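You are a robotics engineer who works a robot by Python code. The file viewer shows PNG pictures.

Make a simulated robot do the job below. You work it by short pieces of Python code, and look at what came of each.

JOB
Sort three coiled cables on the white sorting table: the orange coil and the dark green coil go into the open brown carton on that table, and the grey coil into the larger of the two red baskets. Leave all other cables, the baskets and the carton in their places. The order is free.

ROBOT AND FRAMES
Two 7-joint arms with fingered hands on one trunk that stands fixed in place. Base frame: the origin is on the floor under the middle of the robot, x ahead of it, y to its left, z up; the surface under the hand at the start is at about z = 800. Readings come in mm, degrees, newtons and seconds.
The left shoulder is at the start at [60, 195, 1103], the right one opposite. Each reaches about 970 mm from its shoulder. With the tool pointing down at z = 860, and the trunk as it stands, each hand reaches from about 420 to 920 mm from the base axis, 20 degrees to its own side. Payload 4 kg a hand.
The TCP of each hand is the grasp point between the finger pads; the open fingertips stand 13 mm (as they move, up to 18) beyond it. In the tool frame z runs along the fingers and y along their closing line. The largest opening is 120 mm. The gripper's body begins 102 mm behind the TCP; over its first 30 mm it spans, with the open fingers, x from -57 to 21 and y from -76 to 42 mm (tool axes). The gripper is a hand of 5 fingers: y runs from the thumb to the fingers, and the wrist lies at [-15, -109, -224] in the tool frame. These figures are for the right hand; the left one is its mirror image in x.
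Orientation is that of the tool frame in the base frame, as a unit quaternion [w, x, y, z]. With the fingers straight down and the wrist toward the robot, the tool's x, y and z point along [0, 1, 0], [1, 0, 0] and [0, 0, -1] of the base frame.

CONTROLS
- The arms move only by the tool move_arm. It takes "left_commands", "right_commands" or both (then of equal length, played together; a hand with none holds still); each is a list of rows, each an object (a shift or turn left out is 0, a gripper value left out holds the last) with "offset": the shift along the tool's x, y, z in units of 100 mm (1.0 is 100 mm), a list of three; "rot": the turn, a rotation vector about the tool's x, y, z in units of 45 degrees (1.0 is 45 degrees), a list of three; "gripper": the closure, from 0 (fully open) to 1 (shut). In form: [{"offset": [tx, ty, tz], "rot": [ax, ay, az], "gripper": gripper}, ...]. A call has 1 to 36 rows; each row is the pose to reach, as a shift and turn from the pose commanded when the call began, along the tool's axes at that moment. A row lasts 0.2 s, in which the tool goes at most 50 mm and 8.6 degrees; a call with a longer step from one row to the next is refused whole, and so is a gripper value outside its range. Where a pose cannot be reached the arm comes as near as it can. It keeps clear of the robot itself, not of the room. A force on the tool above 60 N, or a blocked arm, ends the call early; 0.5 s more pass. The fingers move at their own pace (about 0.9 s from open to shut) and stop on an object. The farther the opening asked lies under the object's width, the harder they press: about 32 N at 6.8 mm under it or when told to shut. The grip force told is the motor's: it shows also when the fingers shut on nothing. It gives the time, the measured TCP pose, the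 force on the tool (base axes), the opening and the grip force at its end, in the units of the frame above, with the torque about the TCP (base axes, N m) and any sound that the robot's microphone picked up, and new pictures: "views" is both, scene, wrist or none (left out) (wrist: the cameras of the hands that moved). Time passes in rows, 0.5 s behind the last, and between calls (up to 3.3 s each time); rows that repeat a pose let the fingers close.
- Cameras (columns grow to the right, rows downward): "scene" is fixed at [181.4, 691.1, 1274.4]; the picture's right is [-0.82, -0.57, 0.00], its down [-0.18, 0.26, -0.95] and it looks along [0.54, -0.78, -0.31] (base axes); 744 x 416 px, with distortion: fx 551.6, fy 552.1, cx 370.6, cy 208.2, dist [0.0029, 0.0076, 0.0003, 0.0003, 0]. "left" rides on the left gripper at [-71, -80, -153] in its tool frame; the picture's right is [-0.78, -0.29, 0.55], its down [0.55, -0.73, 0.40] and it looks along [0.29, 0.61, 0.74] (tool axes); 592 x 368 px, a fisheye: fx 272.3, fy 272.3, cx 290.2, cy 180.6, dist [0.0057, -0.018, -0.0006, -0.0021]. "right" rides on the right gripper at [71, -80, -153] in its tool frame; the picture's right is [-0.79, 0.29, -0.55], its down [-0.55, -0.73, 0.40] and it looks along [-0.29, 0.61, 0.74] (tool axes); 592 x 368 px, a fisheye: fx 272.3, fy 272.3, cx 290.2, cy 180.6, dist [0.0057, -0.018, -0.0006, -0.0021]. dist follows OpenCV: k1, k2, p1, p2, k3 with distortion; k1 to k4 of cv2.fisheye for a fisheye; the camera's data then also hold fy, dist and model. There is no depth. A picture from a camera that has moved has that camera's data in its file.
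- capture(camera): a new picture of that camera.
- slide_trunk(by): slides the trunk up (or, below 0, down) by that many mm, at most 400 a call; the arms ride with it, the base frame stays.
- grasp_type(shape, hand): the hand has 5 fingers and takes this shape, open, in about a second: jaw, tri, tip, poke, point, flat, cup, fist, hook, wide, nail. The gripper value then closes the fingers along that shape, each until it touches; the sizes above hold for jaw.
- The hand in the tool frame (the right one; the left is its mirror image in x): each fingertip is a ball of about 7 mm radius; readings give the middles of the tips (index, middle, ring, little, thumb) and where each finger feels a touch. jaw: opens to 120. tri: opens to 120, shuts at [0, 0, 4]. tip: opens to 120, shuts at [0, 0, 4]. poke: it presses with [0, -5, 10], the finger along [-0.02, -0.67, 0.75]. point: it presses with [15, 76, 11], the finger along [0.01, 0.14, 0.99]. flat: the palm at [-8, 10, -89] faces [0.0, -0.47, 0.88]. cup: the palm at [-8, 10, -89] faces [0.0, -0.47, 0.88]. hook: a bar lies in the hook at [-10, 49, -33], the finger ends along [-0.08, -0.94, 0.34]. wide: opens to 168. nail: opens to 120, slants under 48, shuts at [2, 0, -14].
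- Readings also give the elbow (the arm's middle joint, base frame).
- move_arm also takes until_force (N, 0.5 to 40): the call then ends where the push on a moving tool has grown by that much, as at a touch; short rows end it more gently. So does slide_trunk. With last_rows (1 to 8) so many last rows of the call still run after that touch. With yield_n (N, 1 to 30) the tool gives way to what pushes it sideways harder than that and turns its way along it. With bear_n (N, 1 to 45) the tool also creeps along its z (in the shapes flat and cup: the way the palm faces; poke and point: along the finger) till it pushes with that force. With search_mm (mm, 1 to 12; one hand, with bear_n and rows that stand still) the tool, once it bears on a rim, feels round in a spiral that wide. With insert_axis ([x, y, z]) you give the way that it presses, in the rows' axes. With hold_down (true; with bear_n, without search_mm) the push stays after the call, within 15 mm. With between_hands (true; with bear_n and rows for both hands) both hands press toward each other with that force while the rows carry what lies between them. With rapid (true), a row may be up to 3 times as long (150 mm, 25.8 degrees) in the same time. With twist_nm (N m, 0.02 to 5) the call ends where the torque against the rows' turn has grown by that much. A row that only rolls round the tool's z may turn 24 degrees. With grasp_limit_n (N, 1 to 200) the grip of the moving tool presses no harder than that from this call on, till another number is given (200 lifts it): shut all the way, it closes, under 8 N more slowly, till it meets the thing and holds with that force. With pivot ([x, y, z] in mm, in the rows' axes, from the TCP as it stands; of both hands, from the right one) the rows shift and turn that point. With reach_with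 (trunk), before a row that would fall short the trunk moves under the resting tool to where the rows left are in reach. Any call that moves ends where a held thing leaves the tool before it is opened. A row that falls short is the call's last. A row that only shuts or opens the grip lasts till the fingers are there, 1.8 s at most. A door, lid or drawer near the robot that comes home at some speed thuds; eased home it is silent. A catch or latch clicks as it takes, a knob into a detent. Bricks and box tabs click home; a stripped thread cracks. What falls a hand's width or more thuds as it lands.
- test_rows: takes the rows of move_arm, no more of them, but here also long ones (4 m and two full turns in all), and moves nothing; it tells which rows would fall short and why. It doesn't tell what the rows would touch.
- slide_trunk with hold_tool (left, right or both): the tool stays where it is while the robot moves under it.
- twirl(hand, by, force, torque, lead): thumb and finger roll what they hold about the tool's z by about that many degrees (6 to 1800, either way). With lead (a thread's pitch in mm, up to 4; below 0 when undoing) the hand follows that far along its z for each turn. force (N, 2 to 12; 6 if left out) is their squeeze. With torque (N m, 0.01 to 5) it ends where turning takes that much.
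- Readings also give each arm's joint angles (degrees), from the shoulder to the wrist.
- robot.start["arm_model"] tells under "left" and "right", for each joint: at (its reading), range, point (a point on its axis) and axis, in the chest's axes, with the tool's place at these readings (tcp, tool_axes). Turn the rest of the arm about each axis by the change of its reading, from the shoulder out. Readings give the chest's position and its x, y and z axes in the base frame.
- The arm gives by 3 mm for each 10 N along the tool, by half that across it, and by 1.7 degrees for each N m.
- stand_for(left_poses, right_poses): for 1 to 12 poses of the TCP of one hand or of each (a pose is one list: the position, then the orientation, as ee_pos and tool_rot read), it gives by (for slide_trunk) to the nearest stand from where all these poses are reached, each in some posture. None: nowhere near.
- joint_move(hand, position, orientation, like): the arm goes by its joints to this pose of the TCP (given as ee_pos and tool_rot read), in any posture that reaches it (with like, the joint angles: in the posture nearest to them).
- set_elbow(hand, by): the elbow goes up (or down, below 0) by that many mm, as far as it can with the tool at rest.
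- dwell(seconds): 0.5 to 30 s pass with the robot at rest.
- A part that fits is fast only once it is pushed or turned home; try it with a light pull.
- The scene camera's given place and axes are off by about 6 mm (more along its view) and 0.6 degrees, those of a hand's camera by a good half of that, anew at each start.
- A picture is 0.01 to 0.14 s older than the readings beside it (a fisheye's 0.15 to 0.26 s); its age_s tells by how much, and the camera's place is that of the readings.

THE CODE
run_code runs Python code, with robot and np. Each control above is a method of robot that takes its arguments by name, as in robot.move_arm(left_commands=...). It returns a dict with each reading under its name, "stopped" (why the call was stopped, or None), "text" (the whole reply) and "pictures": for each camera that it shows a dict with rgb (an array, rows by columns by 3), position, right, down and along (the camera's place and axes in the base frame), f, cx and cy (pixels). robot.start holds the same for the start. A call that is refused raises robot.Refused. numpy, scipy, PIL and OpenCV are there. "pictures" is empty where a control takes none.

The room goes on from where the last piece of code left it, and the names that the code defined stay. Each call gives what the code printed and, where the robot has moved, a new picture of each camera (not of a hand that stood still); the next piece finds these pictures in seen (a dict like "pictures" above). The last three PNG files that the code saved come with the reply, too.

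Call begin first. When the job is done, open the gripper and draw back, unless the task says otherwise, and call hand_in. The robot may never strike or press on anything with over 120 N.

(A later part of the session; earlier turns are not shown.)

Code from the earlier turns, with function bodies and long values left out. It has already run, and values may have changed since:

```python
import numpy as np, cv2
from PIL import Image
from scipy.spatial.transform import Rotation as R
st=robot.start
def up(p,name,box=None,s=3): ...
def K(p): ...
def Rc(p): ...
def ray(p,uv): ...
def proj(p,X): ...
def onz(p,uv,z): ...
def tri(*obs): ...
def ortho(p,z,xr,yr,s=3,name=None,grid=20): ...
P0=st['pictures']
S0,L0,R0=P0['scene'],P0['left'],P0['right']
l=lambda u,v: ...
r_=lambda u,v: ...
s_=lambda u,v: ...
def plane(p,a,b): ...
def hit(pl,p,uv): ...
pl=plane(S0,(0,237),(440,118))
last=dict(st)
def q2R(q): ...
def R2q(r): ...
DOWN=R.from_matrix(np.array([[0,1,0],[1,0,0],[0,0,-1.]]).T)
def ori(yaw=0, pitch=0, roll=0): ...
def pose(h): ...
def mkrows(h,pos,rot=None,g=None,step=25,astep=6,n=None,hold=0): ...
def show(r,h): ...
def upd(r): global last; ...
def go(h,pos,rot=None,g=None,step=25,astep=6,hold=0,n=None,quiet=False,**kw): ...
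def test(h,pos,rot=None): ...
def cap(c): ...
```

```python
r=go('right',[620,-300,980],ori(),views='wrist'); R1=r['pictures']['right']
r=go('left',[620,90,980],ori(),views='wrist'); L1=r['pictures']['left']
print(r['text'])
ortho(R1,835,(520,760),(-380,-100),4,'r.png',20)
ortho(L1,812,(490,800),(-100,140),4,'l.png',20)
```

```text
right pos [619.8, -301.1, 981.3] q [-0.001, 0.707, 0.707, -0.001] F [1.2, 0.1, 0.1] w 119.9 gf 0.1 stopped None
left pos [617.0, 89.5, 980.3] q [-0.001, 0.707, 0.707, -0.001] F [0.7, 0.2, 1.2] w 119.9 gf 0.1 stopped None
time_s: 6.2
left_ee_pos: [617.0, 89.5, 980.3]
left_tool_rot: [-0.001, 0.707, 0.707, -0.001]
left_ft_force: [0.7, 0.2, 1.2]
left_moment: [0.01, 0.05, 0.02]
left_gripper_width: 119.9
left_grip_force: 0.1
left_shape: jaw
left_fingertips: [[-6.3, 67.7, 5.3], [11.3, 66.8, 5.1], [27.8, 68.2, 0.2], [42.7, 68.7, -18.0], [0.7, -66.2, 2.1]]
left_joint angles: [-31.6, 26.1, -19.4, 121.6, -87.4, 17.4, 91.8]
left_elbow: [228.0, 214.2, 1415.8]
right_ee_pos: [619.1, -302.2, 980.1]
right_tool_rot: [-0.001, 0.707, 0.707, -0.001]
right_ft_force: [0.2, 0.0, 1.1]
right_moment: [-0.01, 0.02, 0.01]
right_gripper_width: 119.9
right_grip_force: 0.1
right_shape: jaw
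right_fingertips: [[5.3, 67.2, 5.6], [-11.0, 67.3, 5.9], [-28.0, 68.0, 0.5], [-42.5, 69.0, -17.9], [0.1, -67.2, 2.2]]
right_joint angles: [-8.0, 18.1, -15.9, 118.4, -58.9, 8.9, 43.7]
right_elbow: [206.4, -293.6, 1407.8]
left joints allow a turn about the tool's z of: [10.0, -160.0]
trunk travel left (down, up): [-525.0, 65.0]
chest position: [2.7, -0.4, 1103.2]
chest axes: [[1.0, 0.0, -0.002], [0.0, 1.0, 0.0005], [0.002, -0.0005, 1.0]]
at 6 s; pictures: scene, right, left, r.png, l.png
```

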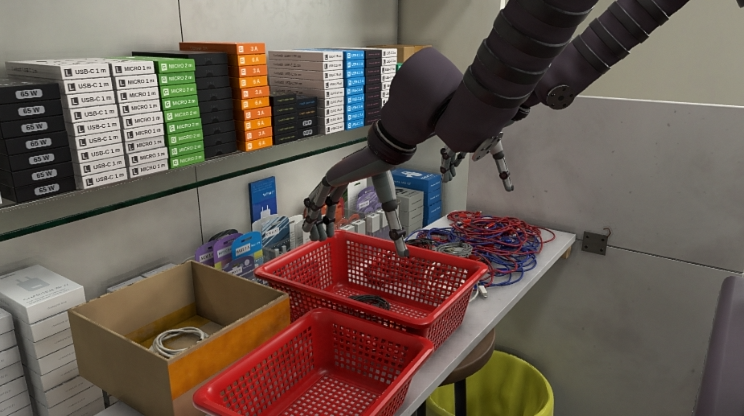

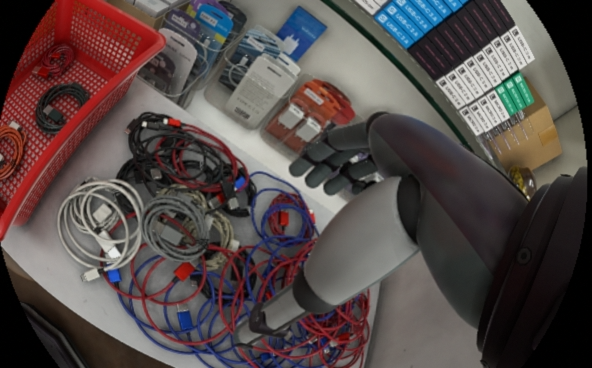

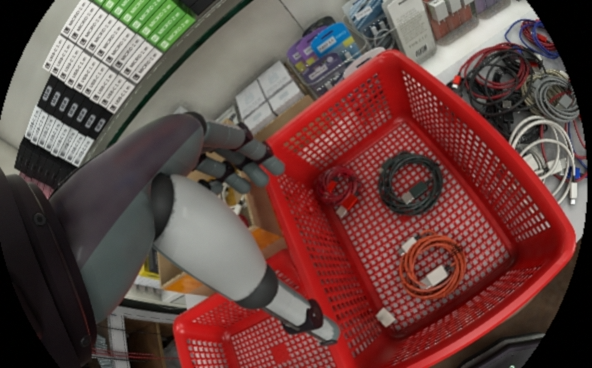

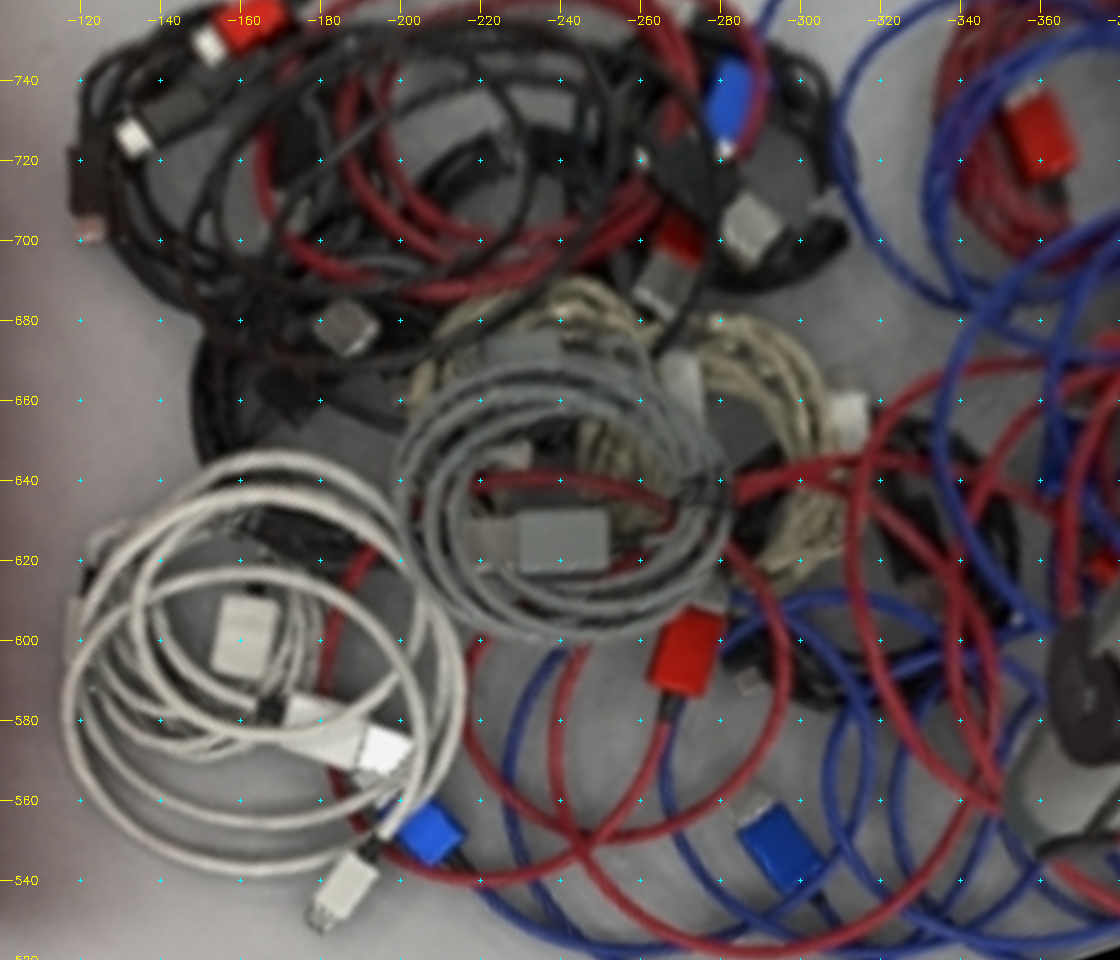

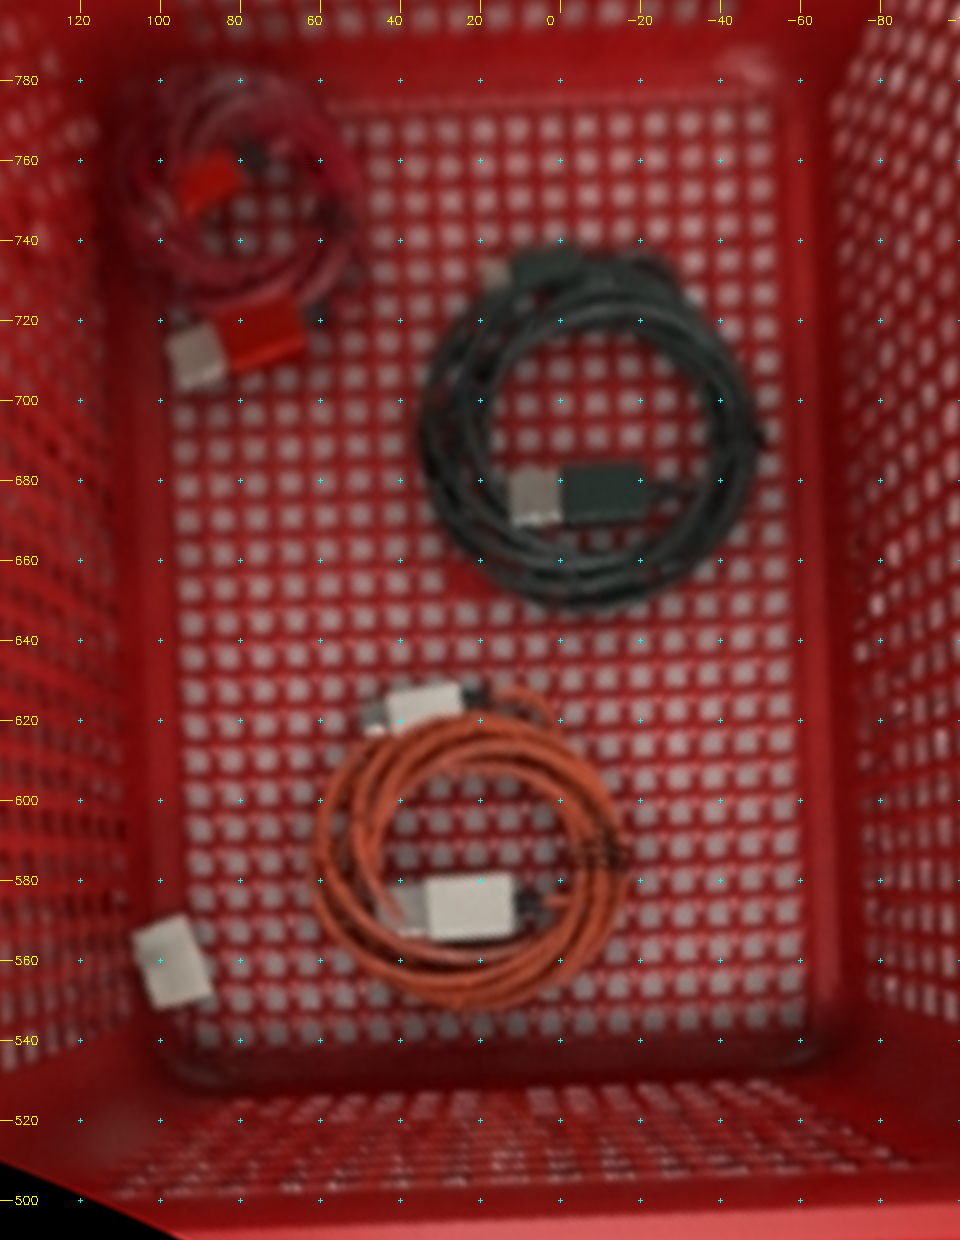

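```python
r=go('right',[700,-330,960],ori(),views='wrist'); R2=r['pictures']['right']
r=go('right',[560,-330,940],ori(),views='wrist'); R3=r['pictures']['right']
r=go('left',[720,100,980],ori(),views='wrist'); L2=r['pictures']['left']
a=[ortho(p,835,(560,720),(-320,-160),4,None,20) for p in (R1,R2,R3,L1)]
Image.fromarray(np.vstack([np.hstack(a[:2]),np.hstack(a[2:])])).save('r.png')
a=[ortho(p,812,(520,780),(-80,120),3,None,20) for p in (L1,L2,L0)]
Image.fromarray(np.hstack(a)).save('l.png')
```

```text
right pos [701.6, -327.2, 960.9] q [0.002, 0.707, 0.707, 0.001] F [-0.2, -0.2, 0.0] w 119.9 gf 0.1 stopped None
right pos [560.3, -329.8, 940.2] q [0.0, 0.707, 0.707, 0.003] F [0.2, 0.6, 0.3] w 119.9 gf 0.1 stopped None
left pos [720.8, 100.8, 980.5] q [0.003, 0.708, 0.706, 0.001] F [0.3, -0.7, 1.0] w 119.9 gf 0.1 stopped None
at 11 s; pictures: scene, right, left, r.png, l.png
```

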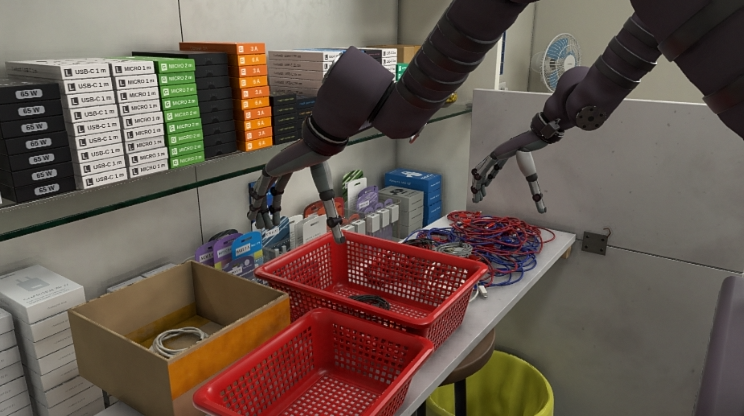

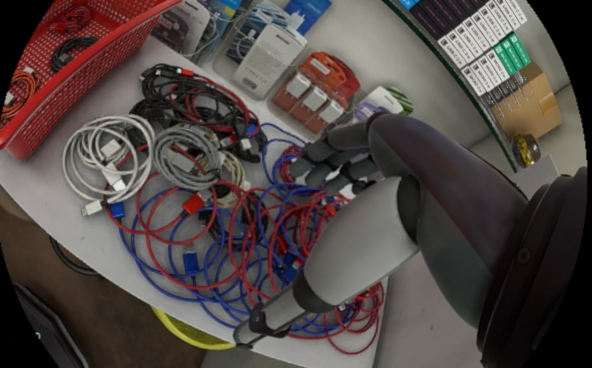

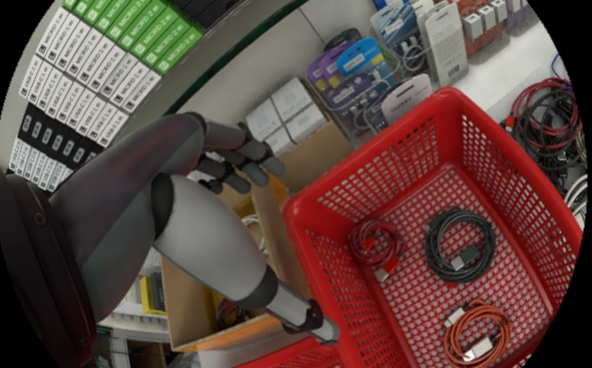

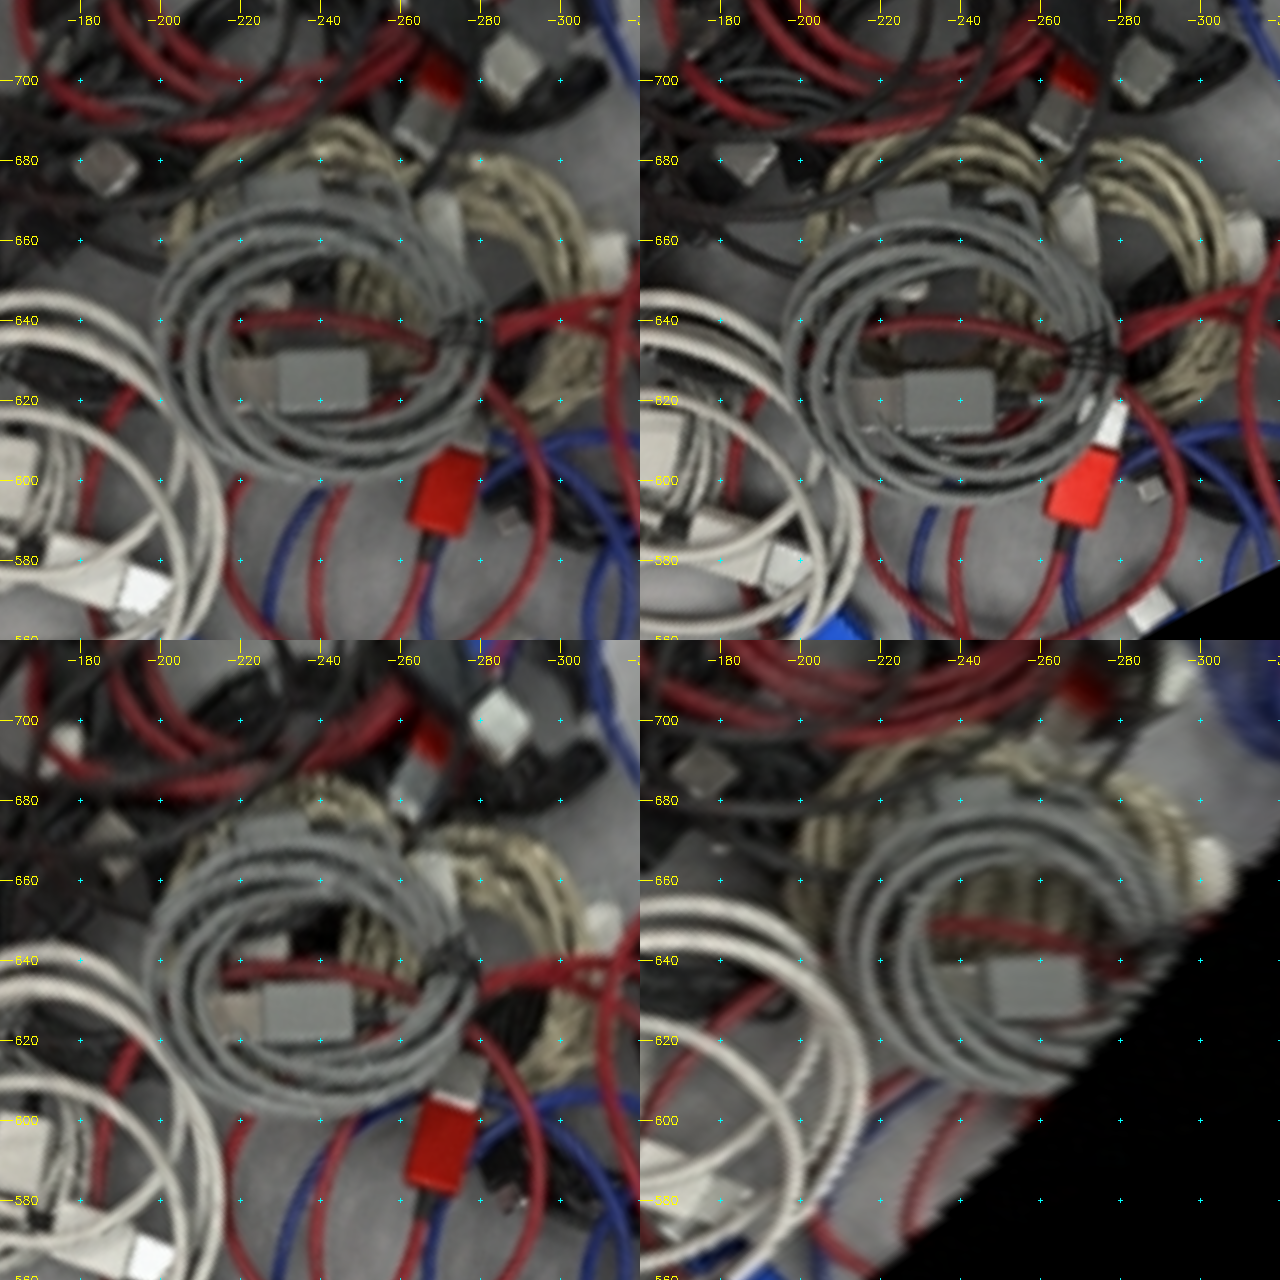

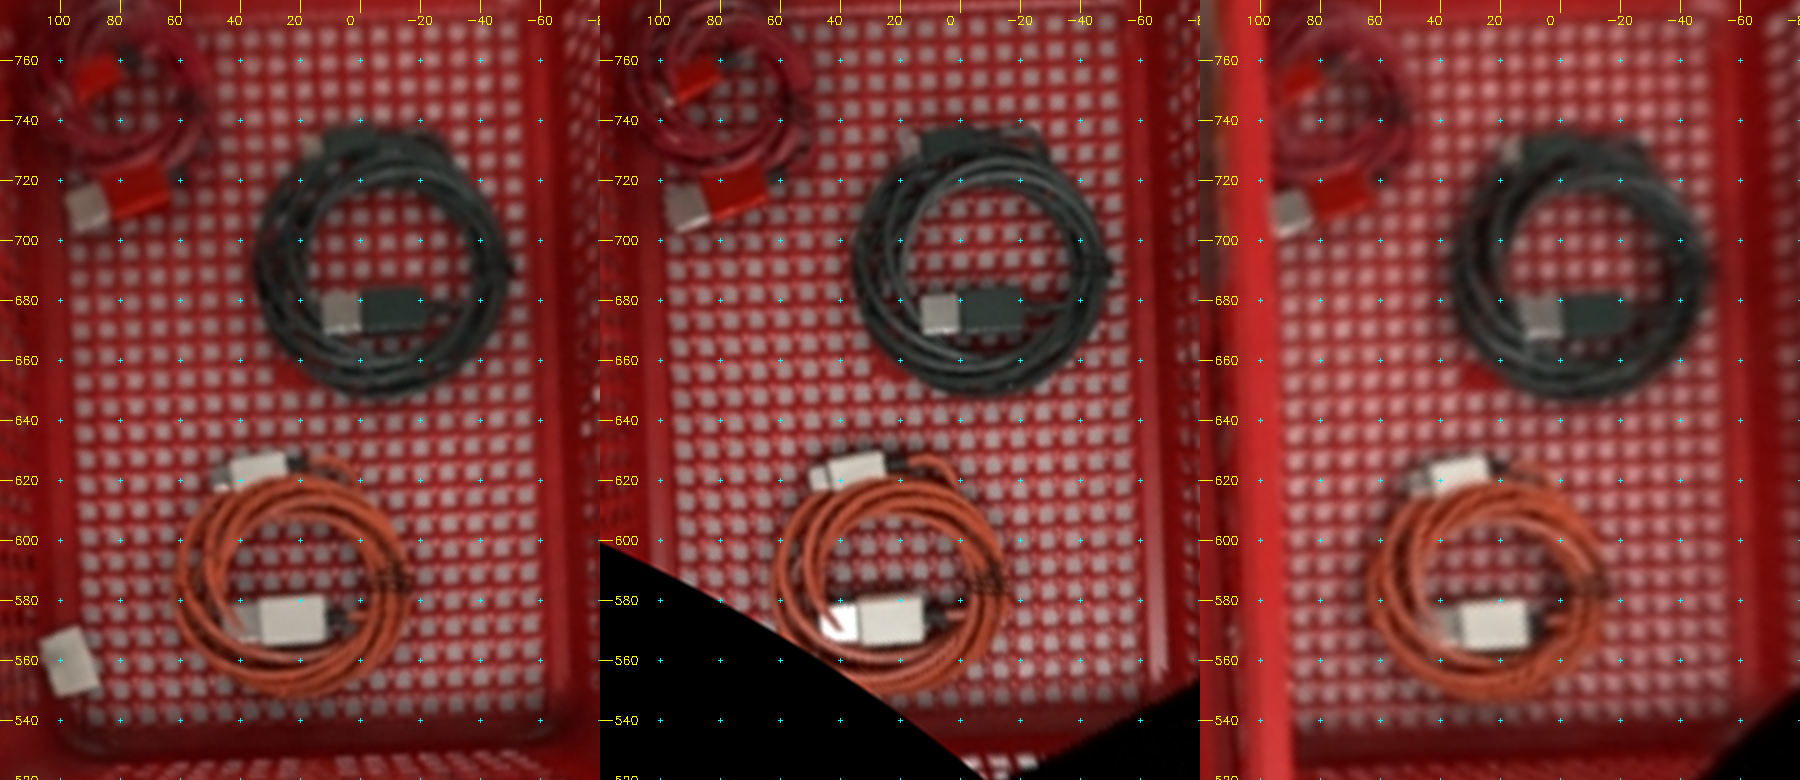

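```python
def tips(h,r=None):
    r=r or last
    return np.array(r[h+'_ee_pos'])+q2R(r[h+'_tool_rot']).apply(np.array(r[h+'_fingertips']))
def overlay(p,pts,box,s=5,rad=7):
    im=np.array(Image.fromarray(p['rgb']).crop(box).resize(((box[2]-box[0])*s,(box[3]-box[1])*s),Image.LANCZOS))
    for X in pts:
        uv=proj(p,X)[0]; d=np.linalg.norm(X-p['position'])
        c=((uv+.5-np.array(box[:2]))*s).astype(int)
        cv2.circle(im,tuple(map(int,c)),int(rad/d*p['f']*s),(0,255,0),1); cv2.drawMarker(im,tuple(map(int,c)),(0,255,0),cv2.MARKER_CROSS,6,1)
    return im
r=go('left',[720,330,1000],ori(),views='wrist'); L3=r['pictures']['left']
Rr=cap('right')
Image.fromarray(np.hstack([overlay(L3,tips('left'),(190,110,360,360),4),overlay(Rr,tips('right'),(220,110,390,360),4)])).save('r.png')
ortho(L3,812,(660,940),(130,410),3,'l.png',20)
```

```text
left pos [720.0, 330.7, 1002.0] q [-0.002, 0.708, 0.706, 0.002] F [0.8, -0.5, -0.2] w 119.9 gf 0.1 stopped None
at 14 s; pictures: scene, left, r.png, l.png
```

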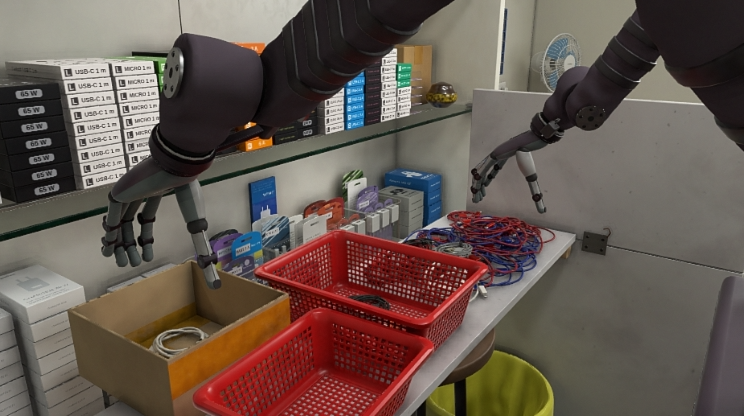

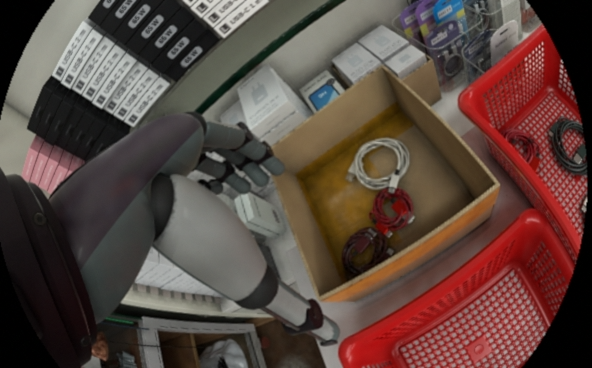

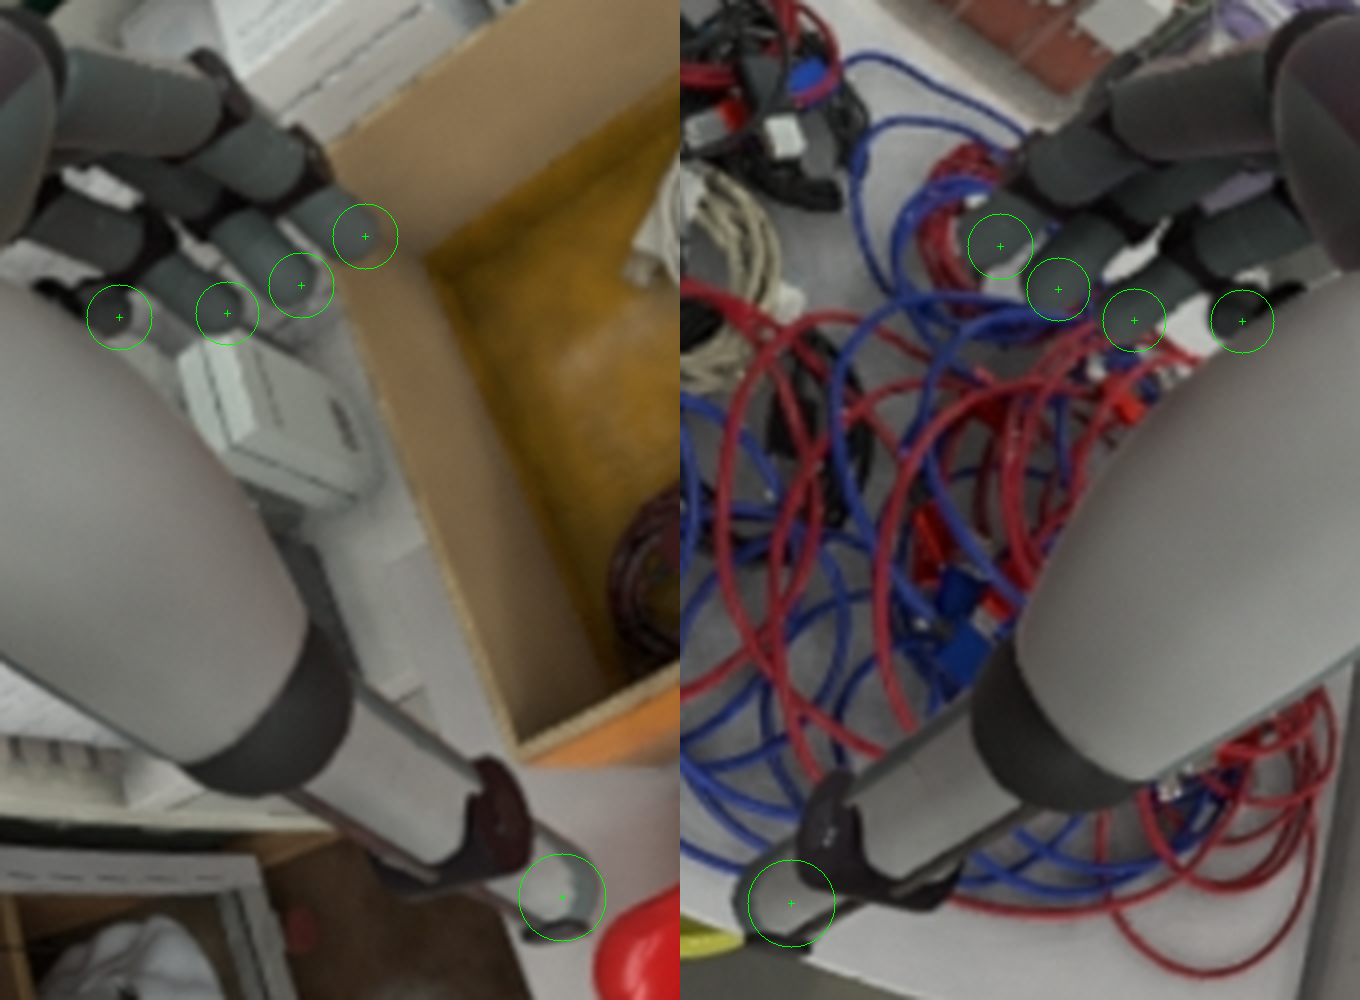

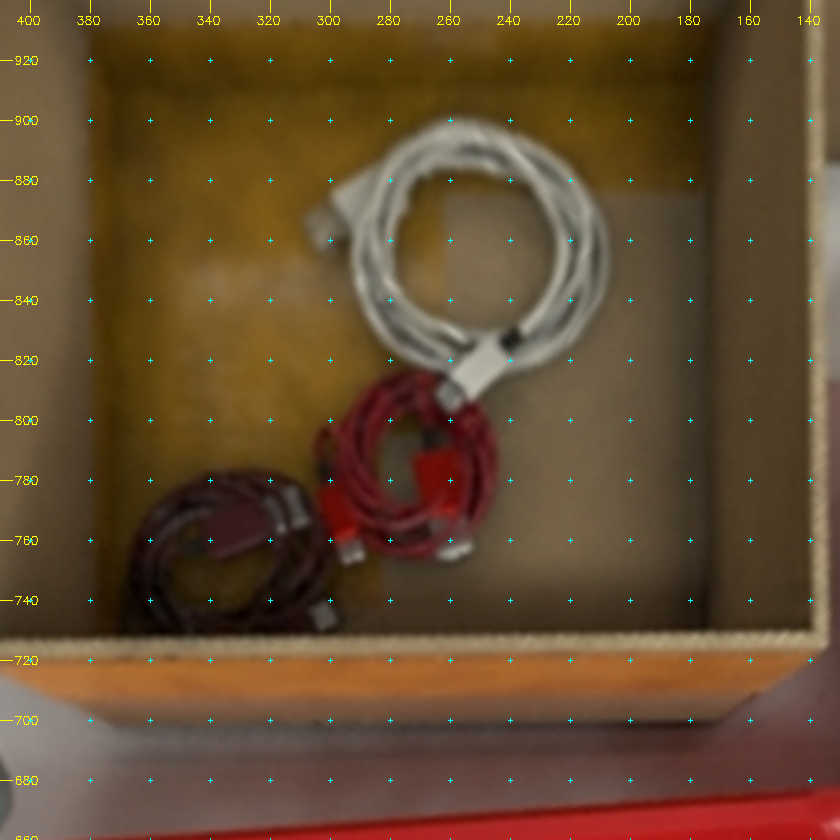

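```python
r=go('left',[688,-10,980],ori())
r=go('left',[688,-10,900],ori(),g=0.1,hold=2,views='wrist'); L4=r['pictures']['left']
print(r['left_fingertips'],r['left_joint angles'],r['left_elbow']); print(tips('left').round(1))
def mark(im,pts,xr,yr,s,rad=7,col=(0,255,0)):
    for X in pts:
        cv2.circle(im,(int((yr[1]-X[1])*s),int((xr[1]-X[0])*s)),int(rad*s),col,1)
    return im
def view(p,z,c,half=80,s=5,pts=(),name='l.png'):
    xr=(c[0]-half,c[0]+half);yr=(c[1]-half,c[1]+half)
    im=mark(ortho(p,z,xr,yr,s,None,20),pts,xr,yr,s)
    if name: Image.fromarray(im).save(name)
    return im
view(L4,812,(688,-6),90,5,tips('left'))
```

```text
left pos [689.4, -12.0, 979.7] q [0.002, 0.704, 0.71, 0.002] F [-0.3, -1.1, 0.3] w 119.9 gf 0.1 stopped None
left pos [687.3, -10.5, 899.1] q [-0.003, 0.708, 0.706, -0.003] F [-0.4, 0.0, -0.4] w 105.6 gf 0.0 stopped None
[[-5.9, 61.4, 4.5], [9.9, 61.3, 5.0], [27.2, 61.5, 0.2], [43.0, 64.6, -15.5], [-0.6, -62.0, 3.3]] [-34.1, 49.1, -19.0, 102.6, -84.6, 15.8, 98.6] [306.8, 118.6, 1347.3]
[[ 7.486e+02 -1.660e+01  8.941e+02]
 [ 7.486e+02 -8.000e-01  8.936e+02]
 [ 7.489e+02  1.650e+01  8.984e+02]
 [ 7.522e+02  3.230e+01  9.141e+02]
 [ 6.253e+02 -1.090e+01  8.963e+02]]
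at 19 s; pictures: scene, left, l.png
```

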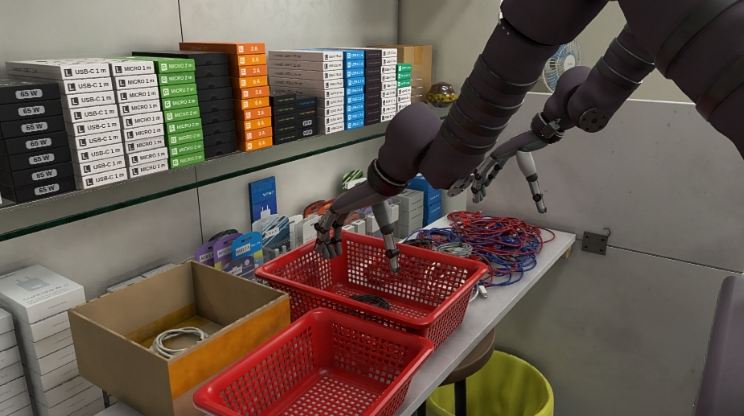

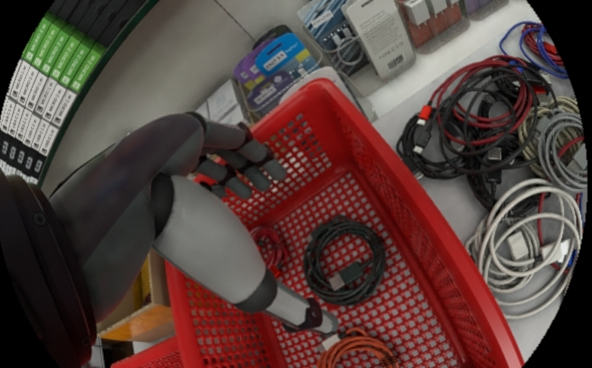

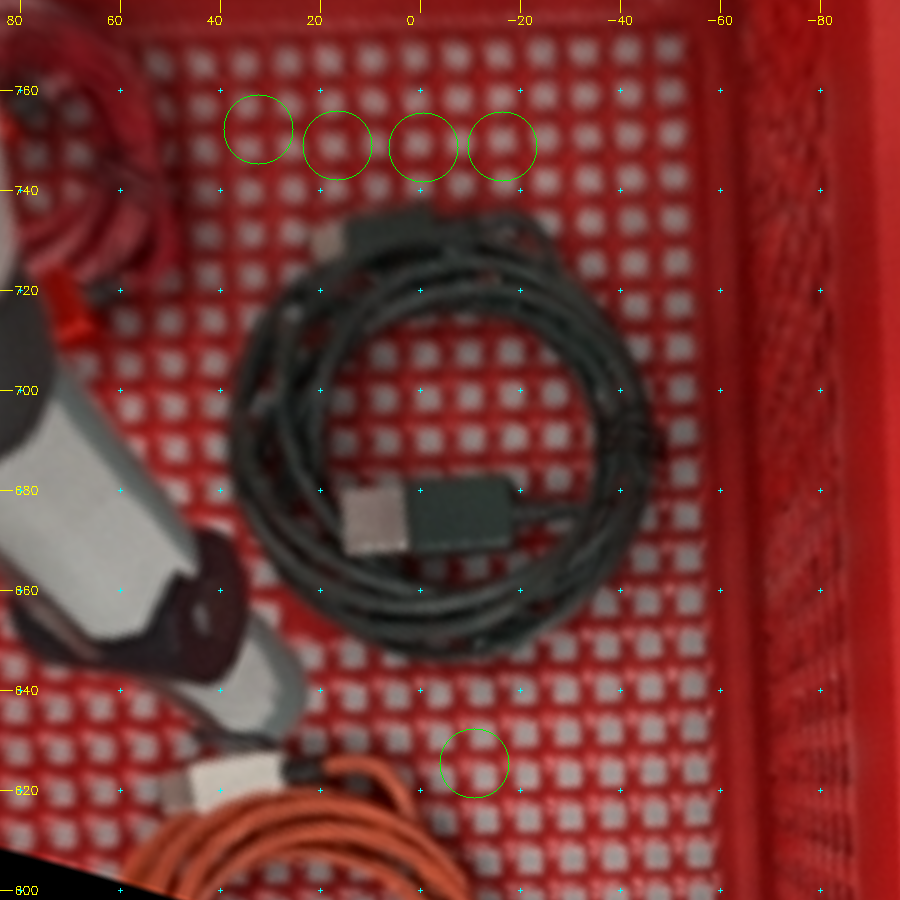

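```python
r=go('left',[689,-7,840],ori(),g=0.14,step=12,hold=2,views='wrist',until_force=5); L5=r['pictures']['left']
print(tips('left').round(1))
view(L5,812,(688,-6),90,5,tips('left'))
def o2uv(p,xy,z): return proj(p,[xy[0],xy[1],z])[0]
print(tri((L1,o2uv(L1,(676.5,-10.5),812)),(L2,o2uv(L2,(676.5,-10),812)),(L4,o2uv(L4,(675,-8),812)),(L0,o2uv(L0,(675,-11),812))))
```

```text
left pos [689.6, -6.4, 843.8] q [0.002, 0.708, 0.706, 0.0] F [-0.4, -0.1, 0.9] w 102.3 gf 0.1 stopped None
[[747.6 -13.6 838.7]
 [749.    4.  839.5]
 [749.3  20.3 843.6]
 [751.1  36.8 858.9]
 [630.8  -5.7 839.9]]
(array([674.9,  -9.5, 815. ]), [0.8, 1.2, 1.0, 0.8])
at 22 s; pictures: scene, left, l.png
```

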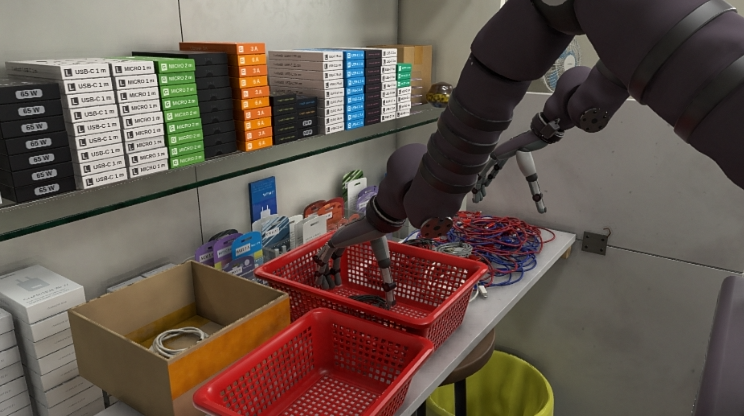

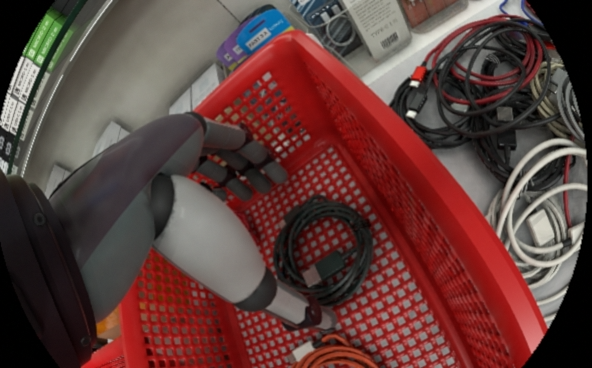

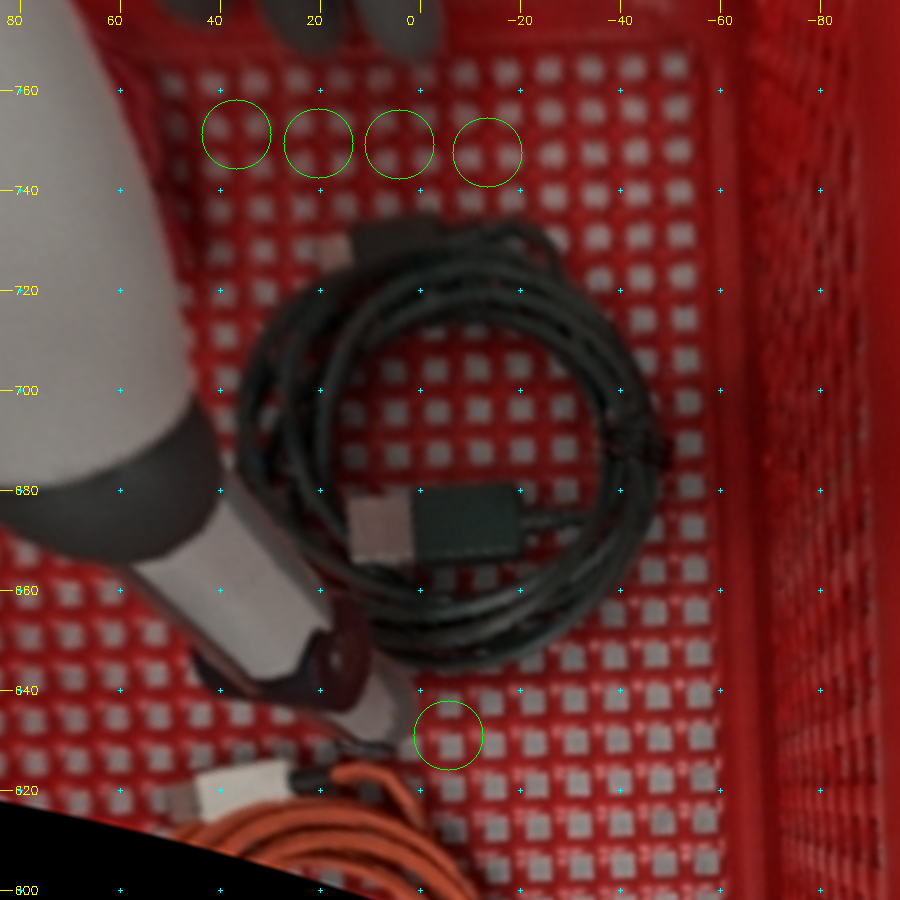

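```python
r=go('left',[687.5,-7,824],ori(),step=6,until_force=3)
r=go('left',[687.5,-7,808],ori(),step=1.5,until_force=2.5,views='wrist'); L6=r['pictures']['left']
print(r['text'])
print(tips('left').round(1))
up(L6,'l.png',(170,110,420,368),4)
```

```text
left pos [687.9, -6.8, 822.0] q [0.001, 0.708, 0.706, 0.001] F [-0.5, -0.6, -0.4] w 102.3 gf 0.1 stopped None
left pos [688.3, -7.1, 815.7] q [0.002, 0.707, 0.707, 0.001] F [-0.1, 0.5, 0.6] w 102.8 gf 0.0 stopped stopped in row 8 (left hand): the force on the tool changed by as much as was asked; the commanded pose now lies on the row's line, as far along as the tool got
    left_touch [None, [7.7, 59.0, 12.5], None, None, None]
time_s: 25.9
left_ee_pos: [688.3, -7.1, 815.7]
left_tool_rot: [0.002, 0.707, 0.707, 0.001]
left_ft_force: [-0.1, 0.5, 0.6]
left_moment: [0.01, -0.08, 0.0]
left_gripper_width: 102.8
left_grip_force: 0.0
left_shape: jaw
left_fingertips: [[-7.0, 58.0, 5.3], [10.7, 58.2, 3.4], [26.9, 59.6, 0.3], [43.3, 61.4, -15.0], [1.1, -60.2, 3.7]]
left_touch: [-, [7.7, 59.0, 12.5], -, -, -]
left_joint angles: [-24.9, 56.7, -15.9, 100.9, -119.5, 16.5, 129.5]
left_elbow: [352.0, 134.8, 1300.1]
right_ee_pos: [560.8, -330.6, 938.9]
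right_tool_rot: [-0.001, 0.707, 0.707, 0.003]
right_ft_force: [0.0, 0.4, -0.6]
right_moment: [-0.01, 0.0, 0.04]
right_gripper_width: 119.9
right_grip_force: 0.1
right_shape: jaw
right_fingertips: [[5.3, 67.2, 5.6], [-11.0, 67.3, 5.9], [-28.0, 68.0, 0.5], [-42.5, 69.0, -17.9], [0.1, -67.2, 2.2]]
right_joint angles: [-29.0, 20.5, -46.3, 128.7, -51.8, -7.0, 36.9]
right_elbow: [201.4, -261.6, 1423.0]
left joints allow a turn about the tool's z of: [120.0, -100.0]
trunk travel left (down, up): [-526.0, 64.0]
chest position: [3.3, -1.4, 1102.5]
chest axes: [[1.0, 0.0, -0.0021], [0.0, 1.0, 0.0007], [0.0021, -0.0007, 1.0]]
stopped in row 8 (left hand): the force on the tool changed by as much as was asked; the commanded pose now lies on the row's line, as far along as the tool got
[[746.3 -14.1 810.7]
 [746.5   3.6 812.5]
 [747.9  19.8 815.6]
 [749.6  36.2 830.9]
 [628.1  -6.  811.7]]
at 26 s; pictures: scene, left, l.png
```

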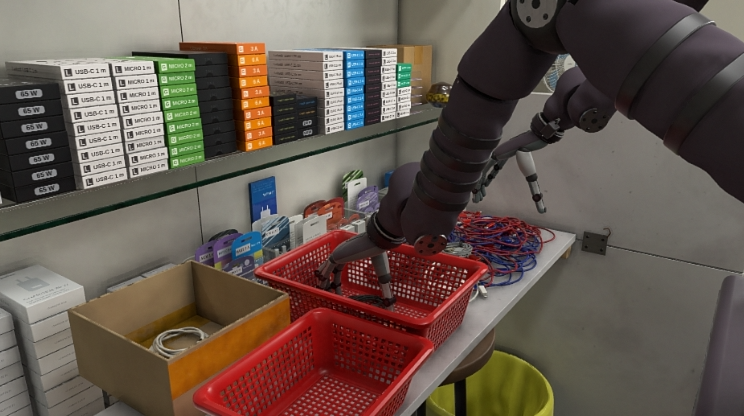

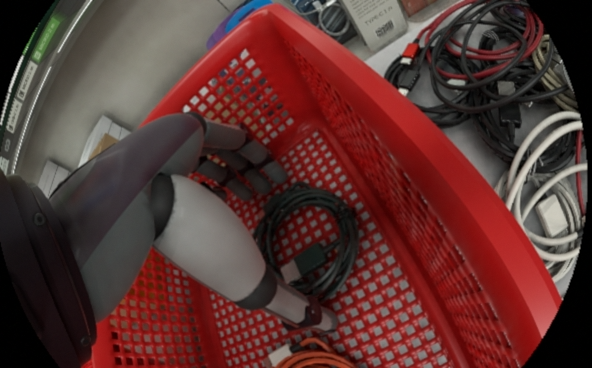

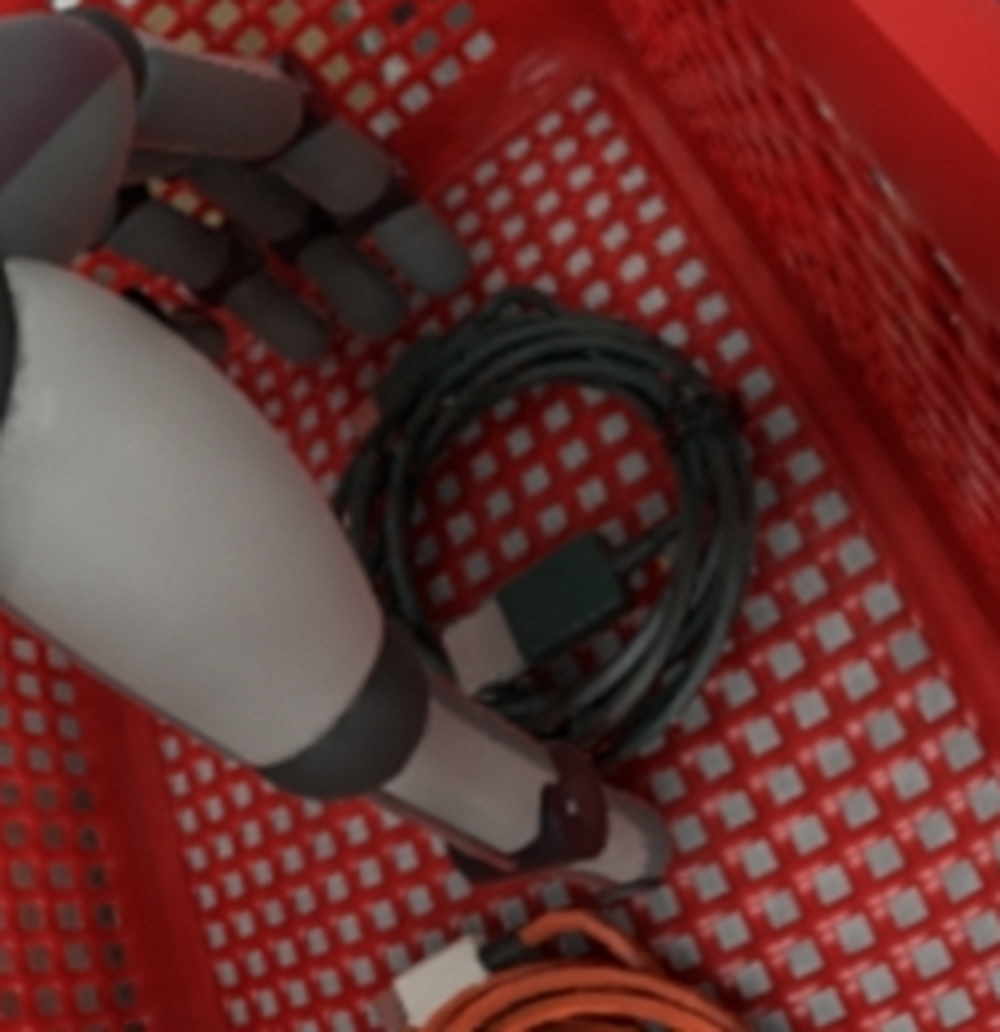

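```python
r=go('left',[688,-7,817.5],ori(),n=1)
p,_=pose('left')
r=upd(robot.move_arm(left_commands=[{'gripper':g} for g in (0.18,0.22,0.26,0.3,0.35,0.4,0.45,0.45,0.45)],grasp_limit_n=10,views='wrist')); show(r,'left')
print(r['left_fingertips'])
up(r['pictures']['left'],'l.png',(170,110,420,368),4)
```

```text
left pos [689.1, -8.7, 817.4] q [-0.004, 0.707, 0.707, -0.001] F [-1.3, -0.8, 0.4] w 104.1 gf 0.2 stopped None
    left_touch [None, [6.8, 60.1, 13.7], None, None, None]
left pos [689.1, -8.8, 817.5] q [-0.004, 0.707, 0.707, -0.002] F [0.6, -0.9, 0.8] w 84.8 gf 9.6 stopped None
    left_touch [[-5.8, 41.9, 4.5], [10.3, 47.0, 5.5], None, None, [-1.4, -42.4, 6.4]]
[[-6.6, 47.0, 5.1], [12.1, 53.1, 4.8], [26.8, 44.9, -0.8], [42.4, 46.6, -15.8], [0.3, -46.3, 4.1]]
at 29 s; pictures: scene, left, l.png
```

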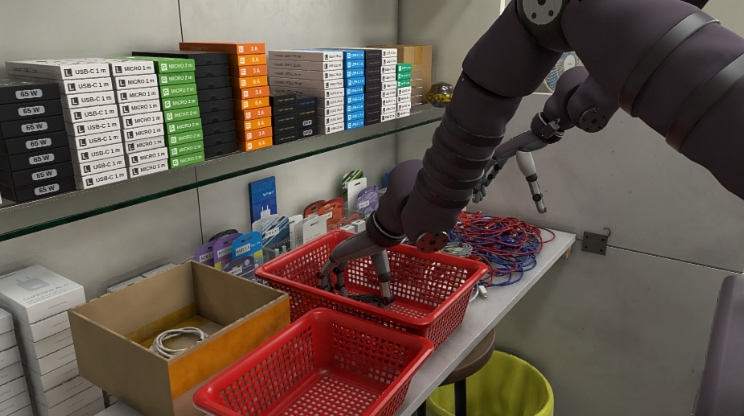

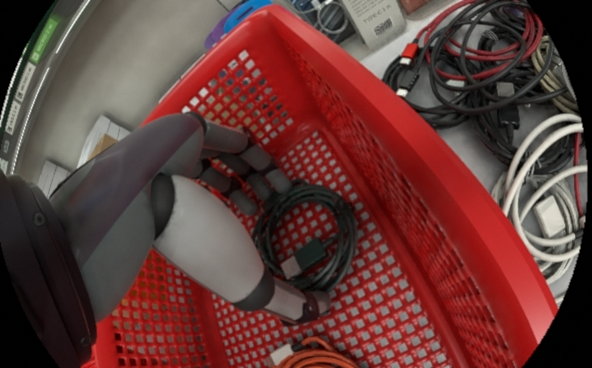

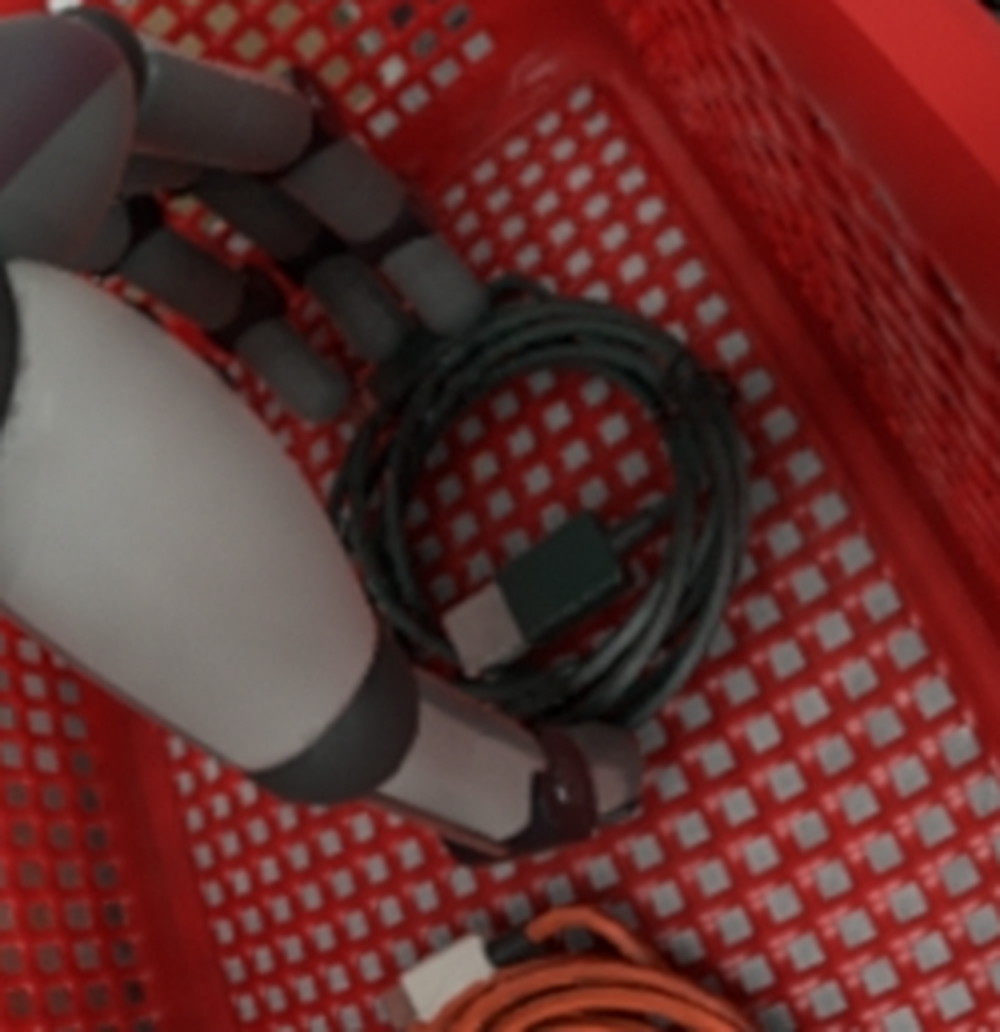

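```python
r=go('left',[689,-8,850],ori(),step=5,hold=2,views='wrist')
print(r['left_fingertips'])
up(r['pictures']['left'],'l.png',(170,110,420,368),4)
```

```text
left pos [688.4, -6.6, 849.4] q [0.0, 0.707, 0.707, 0.001] F [0.0, -0.4, -0.3] w 84.8 gf 9.8 stopped None
    left_touch [[-4.5, 41.5, 5.7], [9.3, 47.2, 4.8], None, None, [-1.3, -42.3, 5.8]]
[[-6.6, 47.0, 5.1], [12.1, 53.1, 4.8], [27.4, 44.2, 0.7], [42.4, 46.6, -15.8], [0.3, -46.3, 4.1]]
at 31 s; pictures: scene, left, l.png
```

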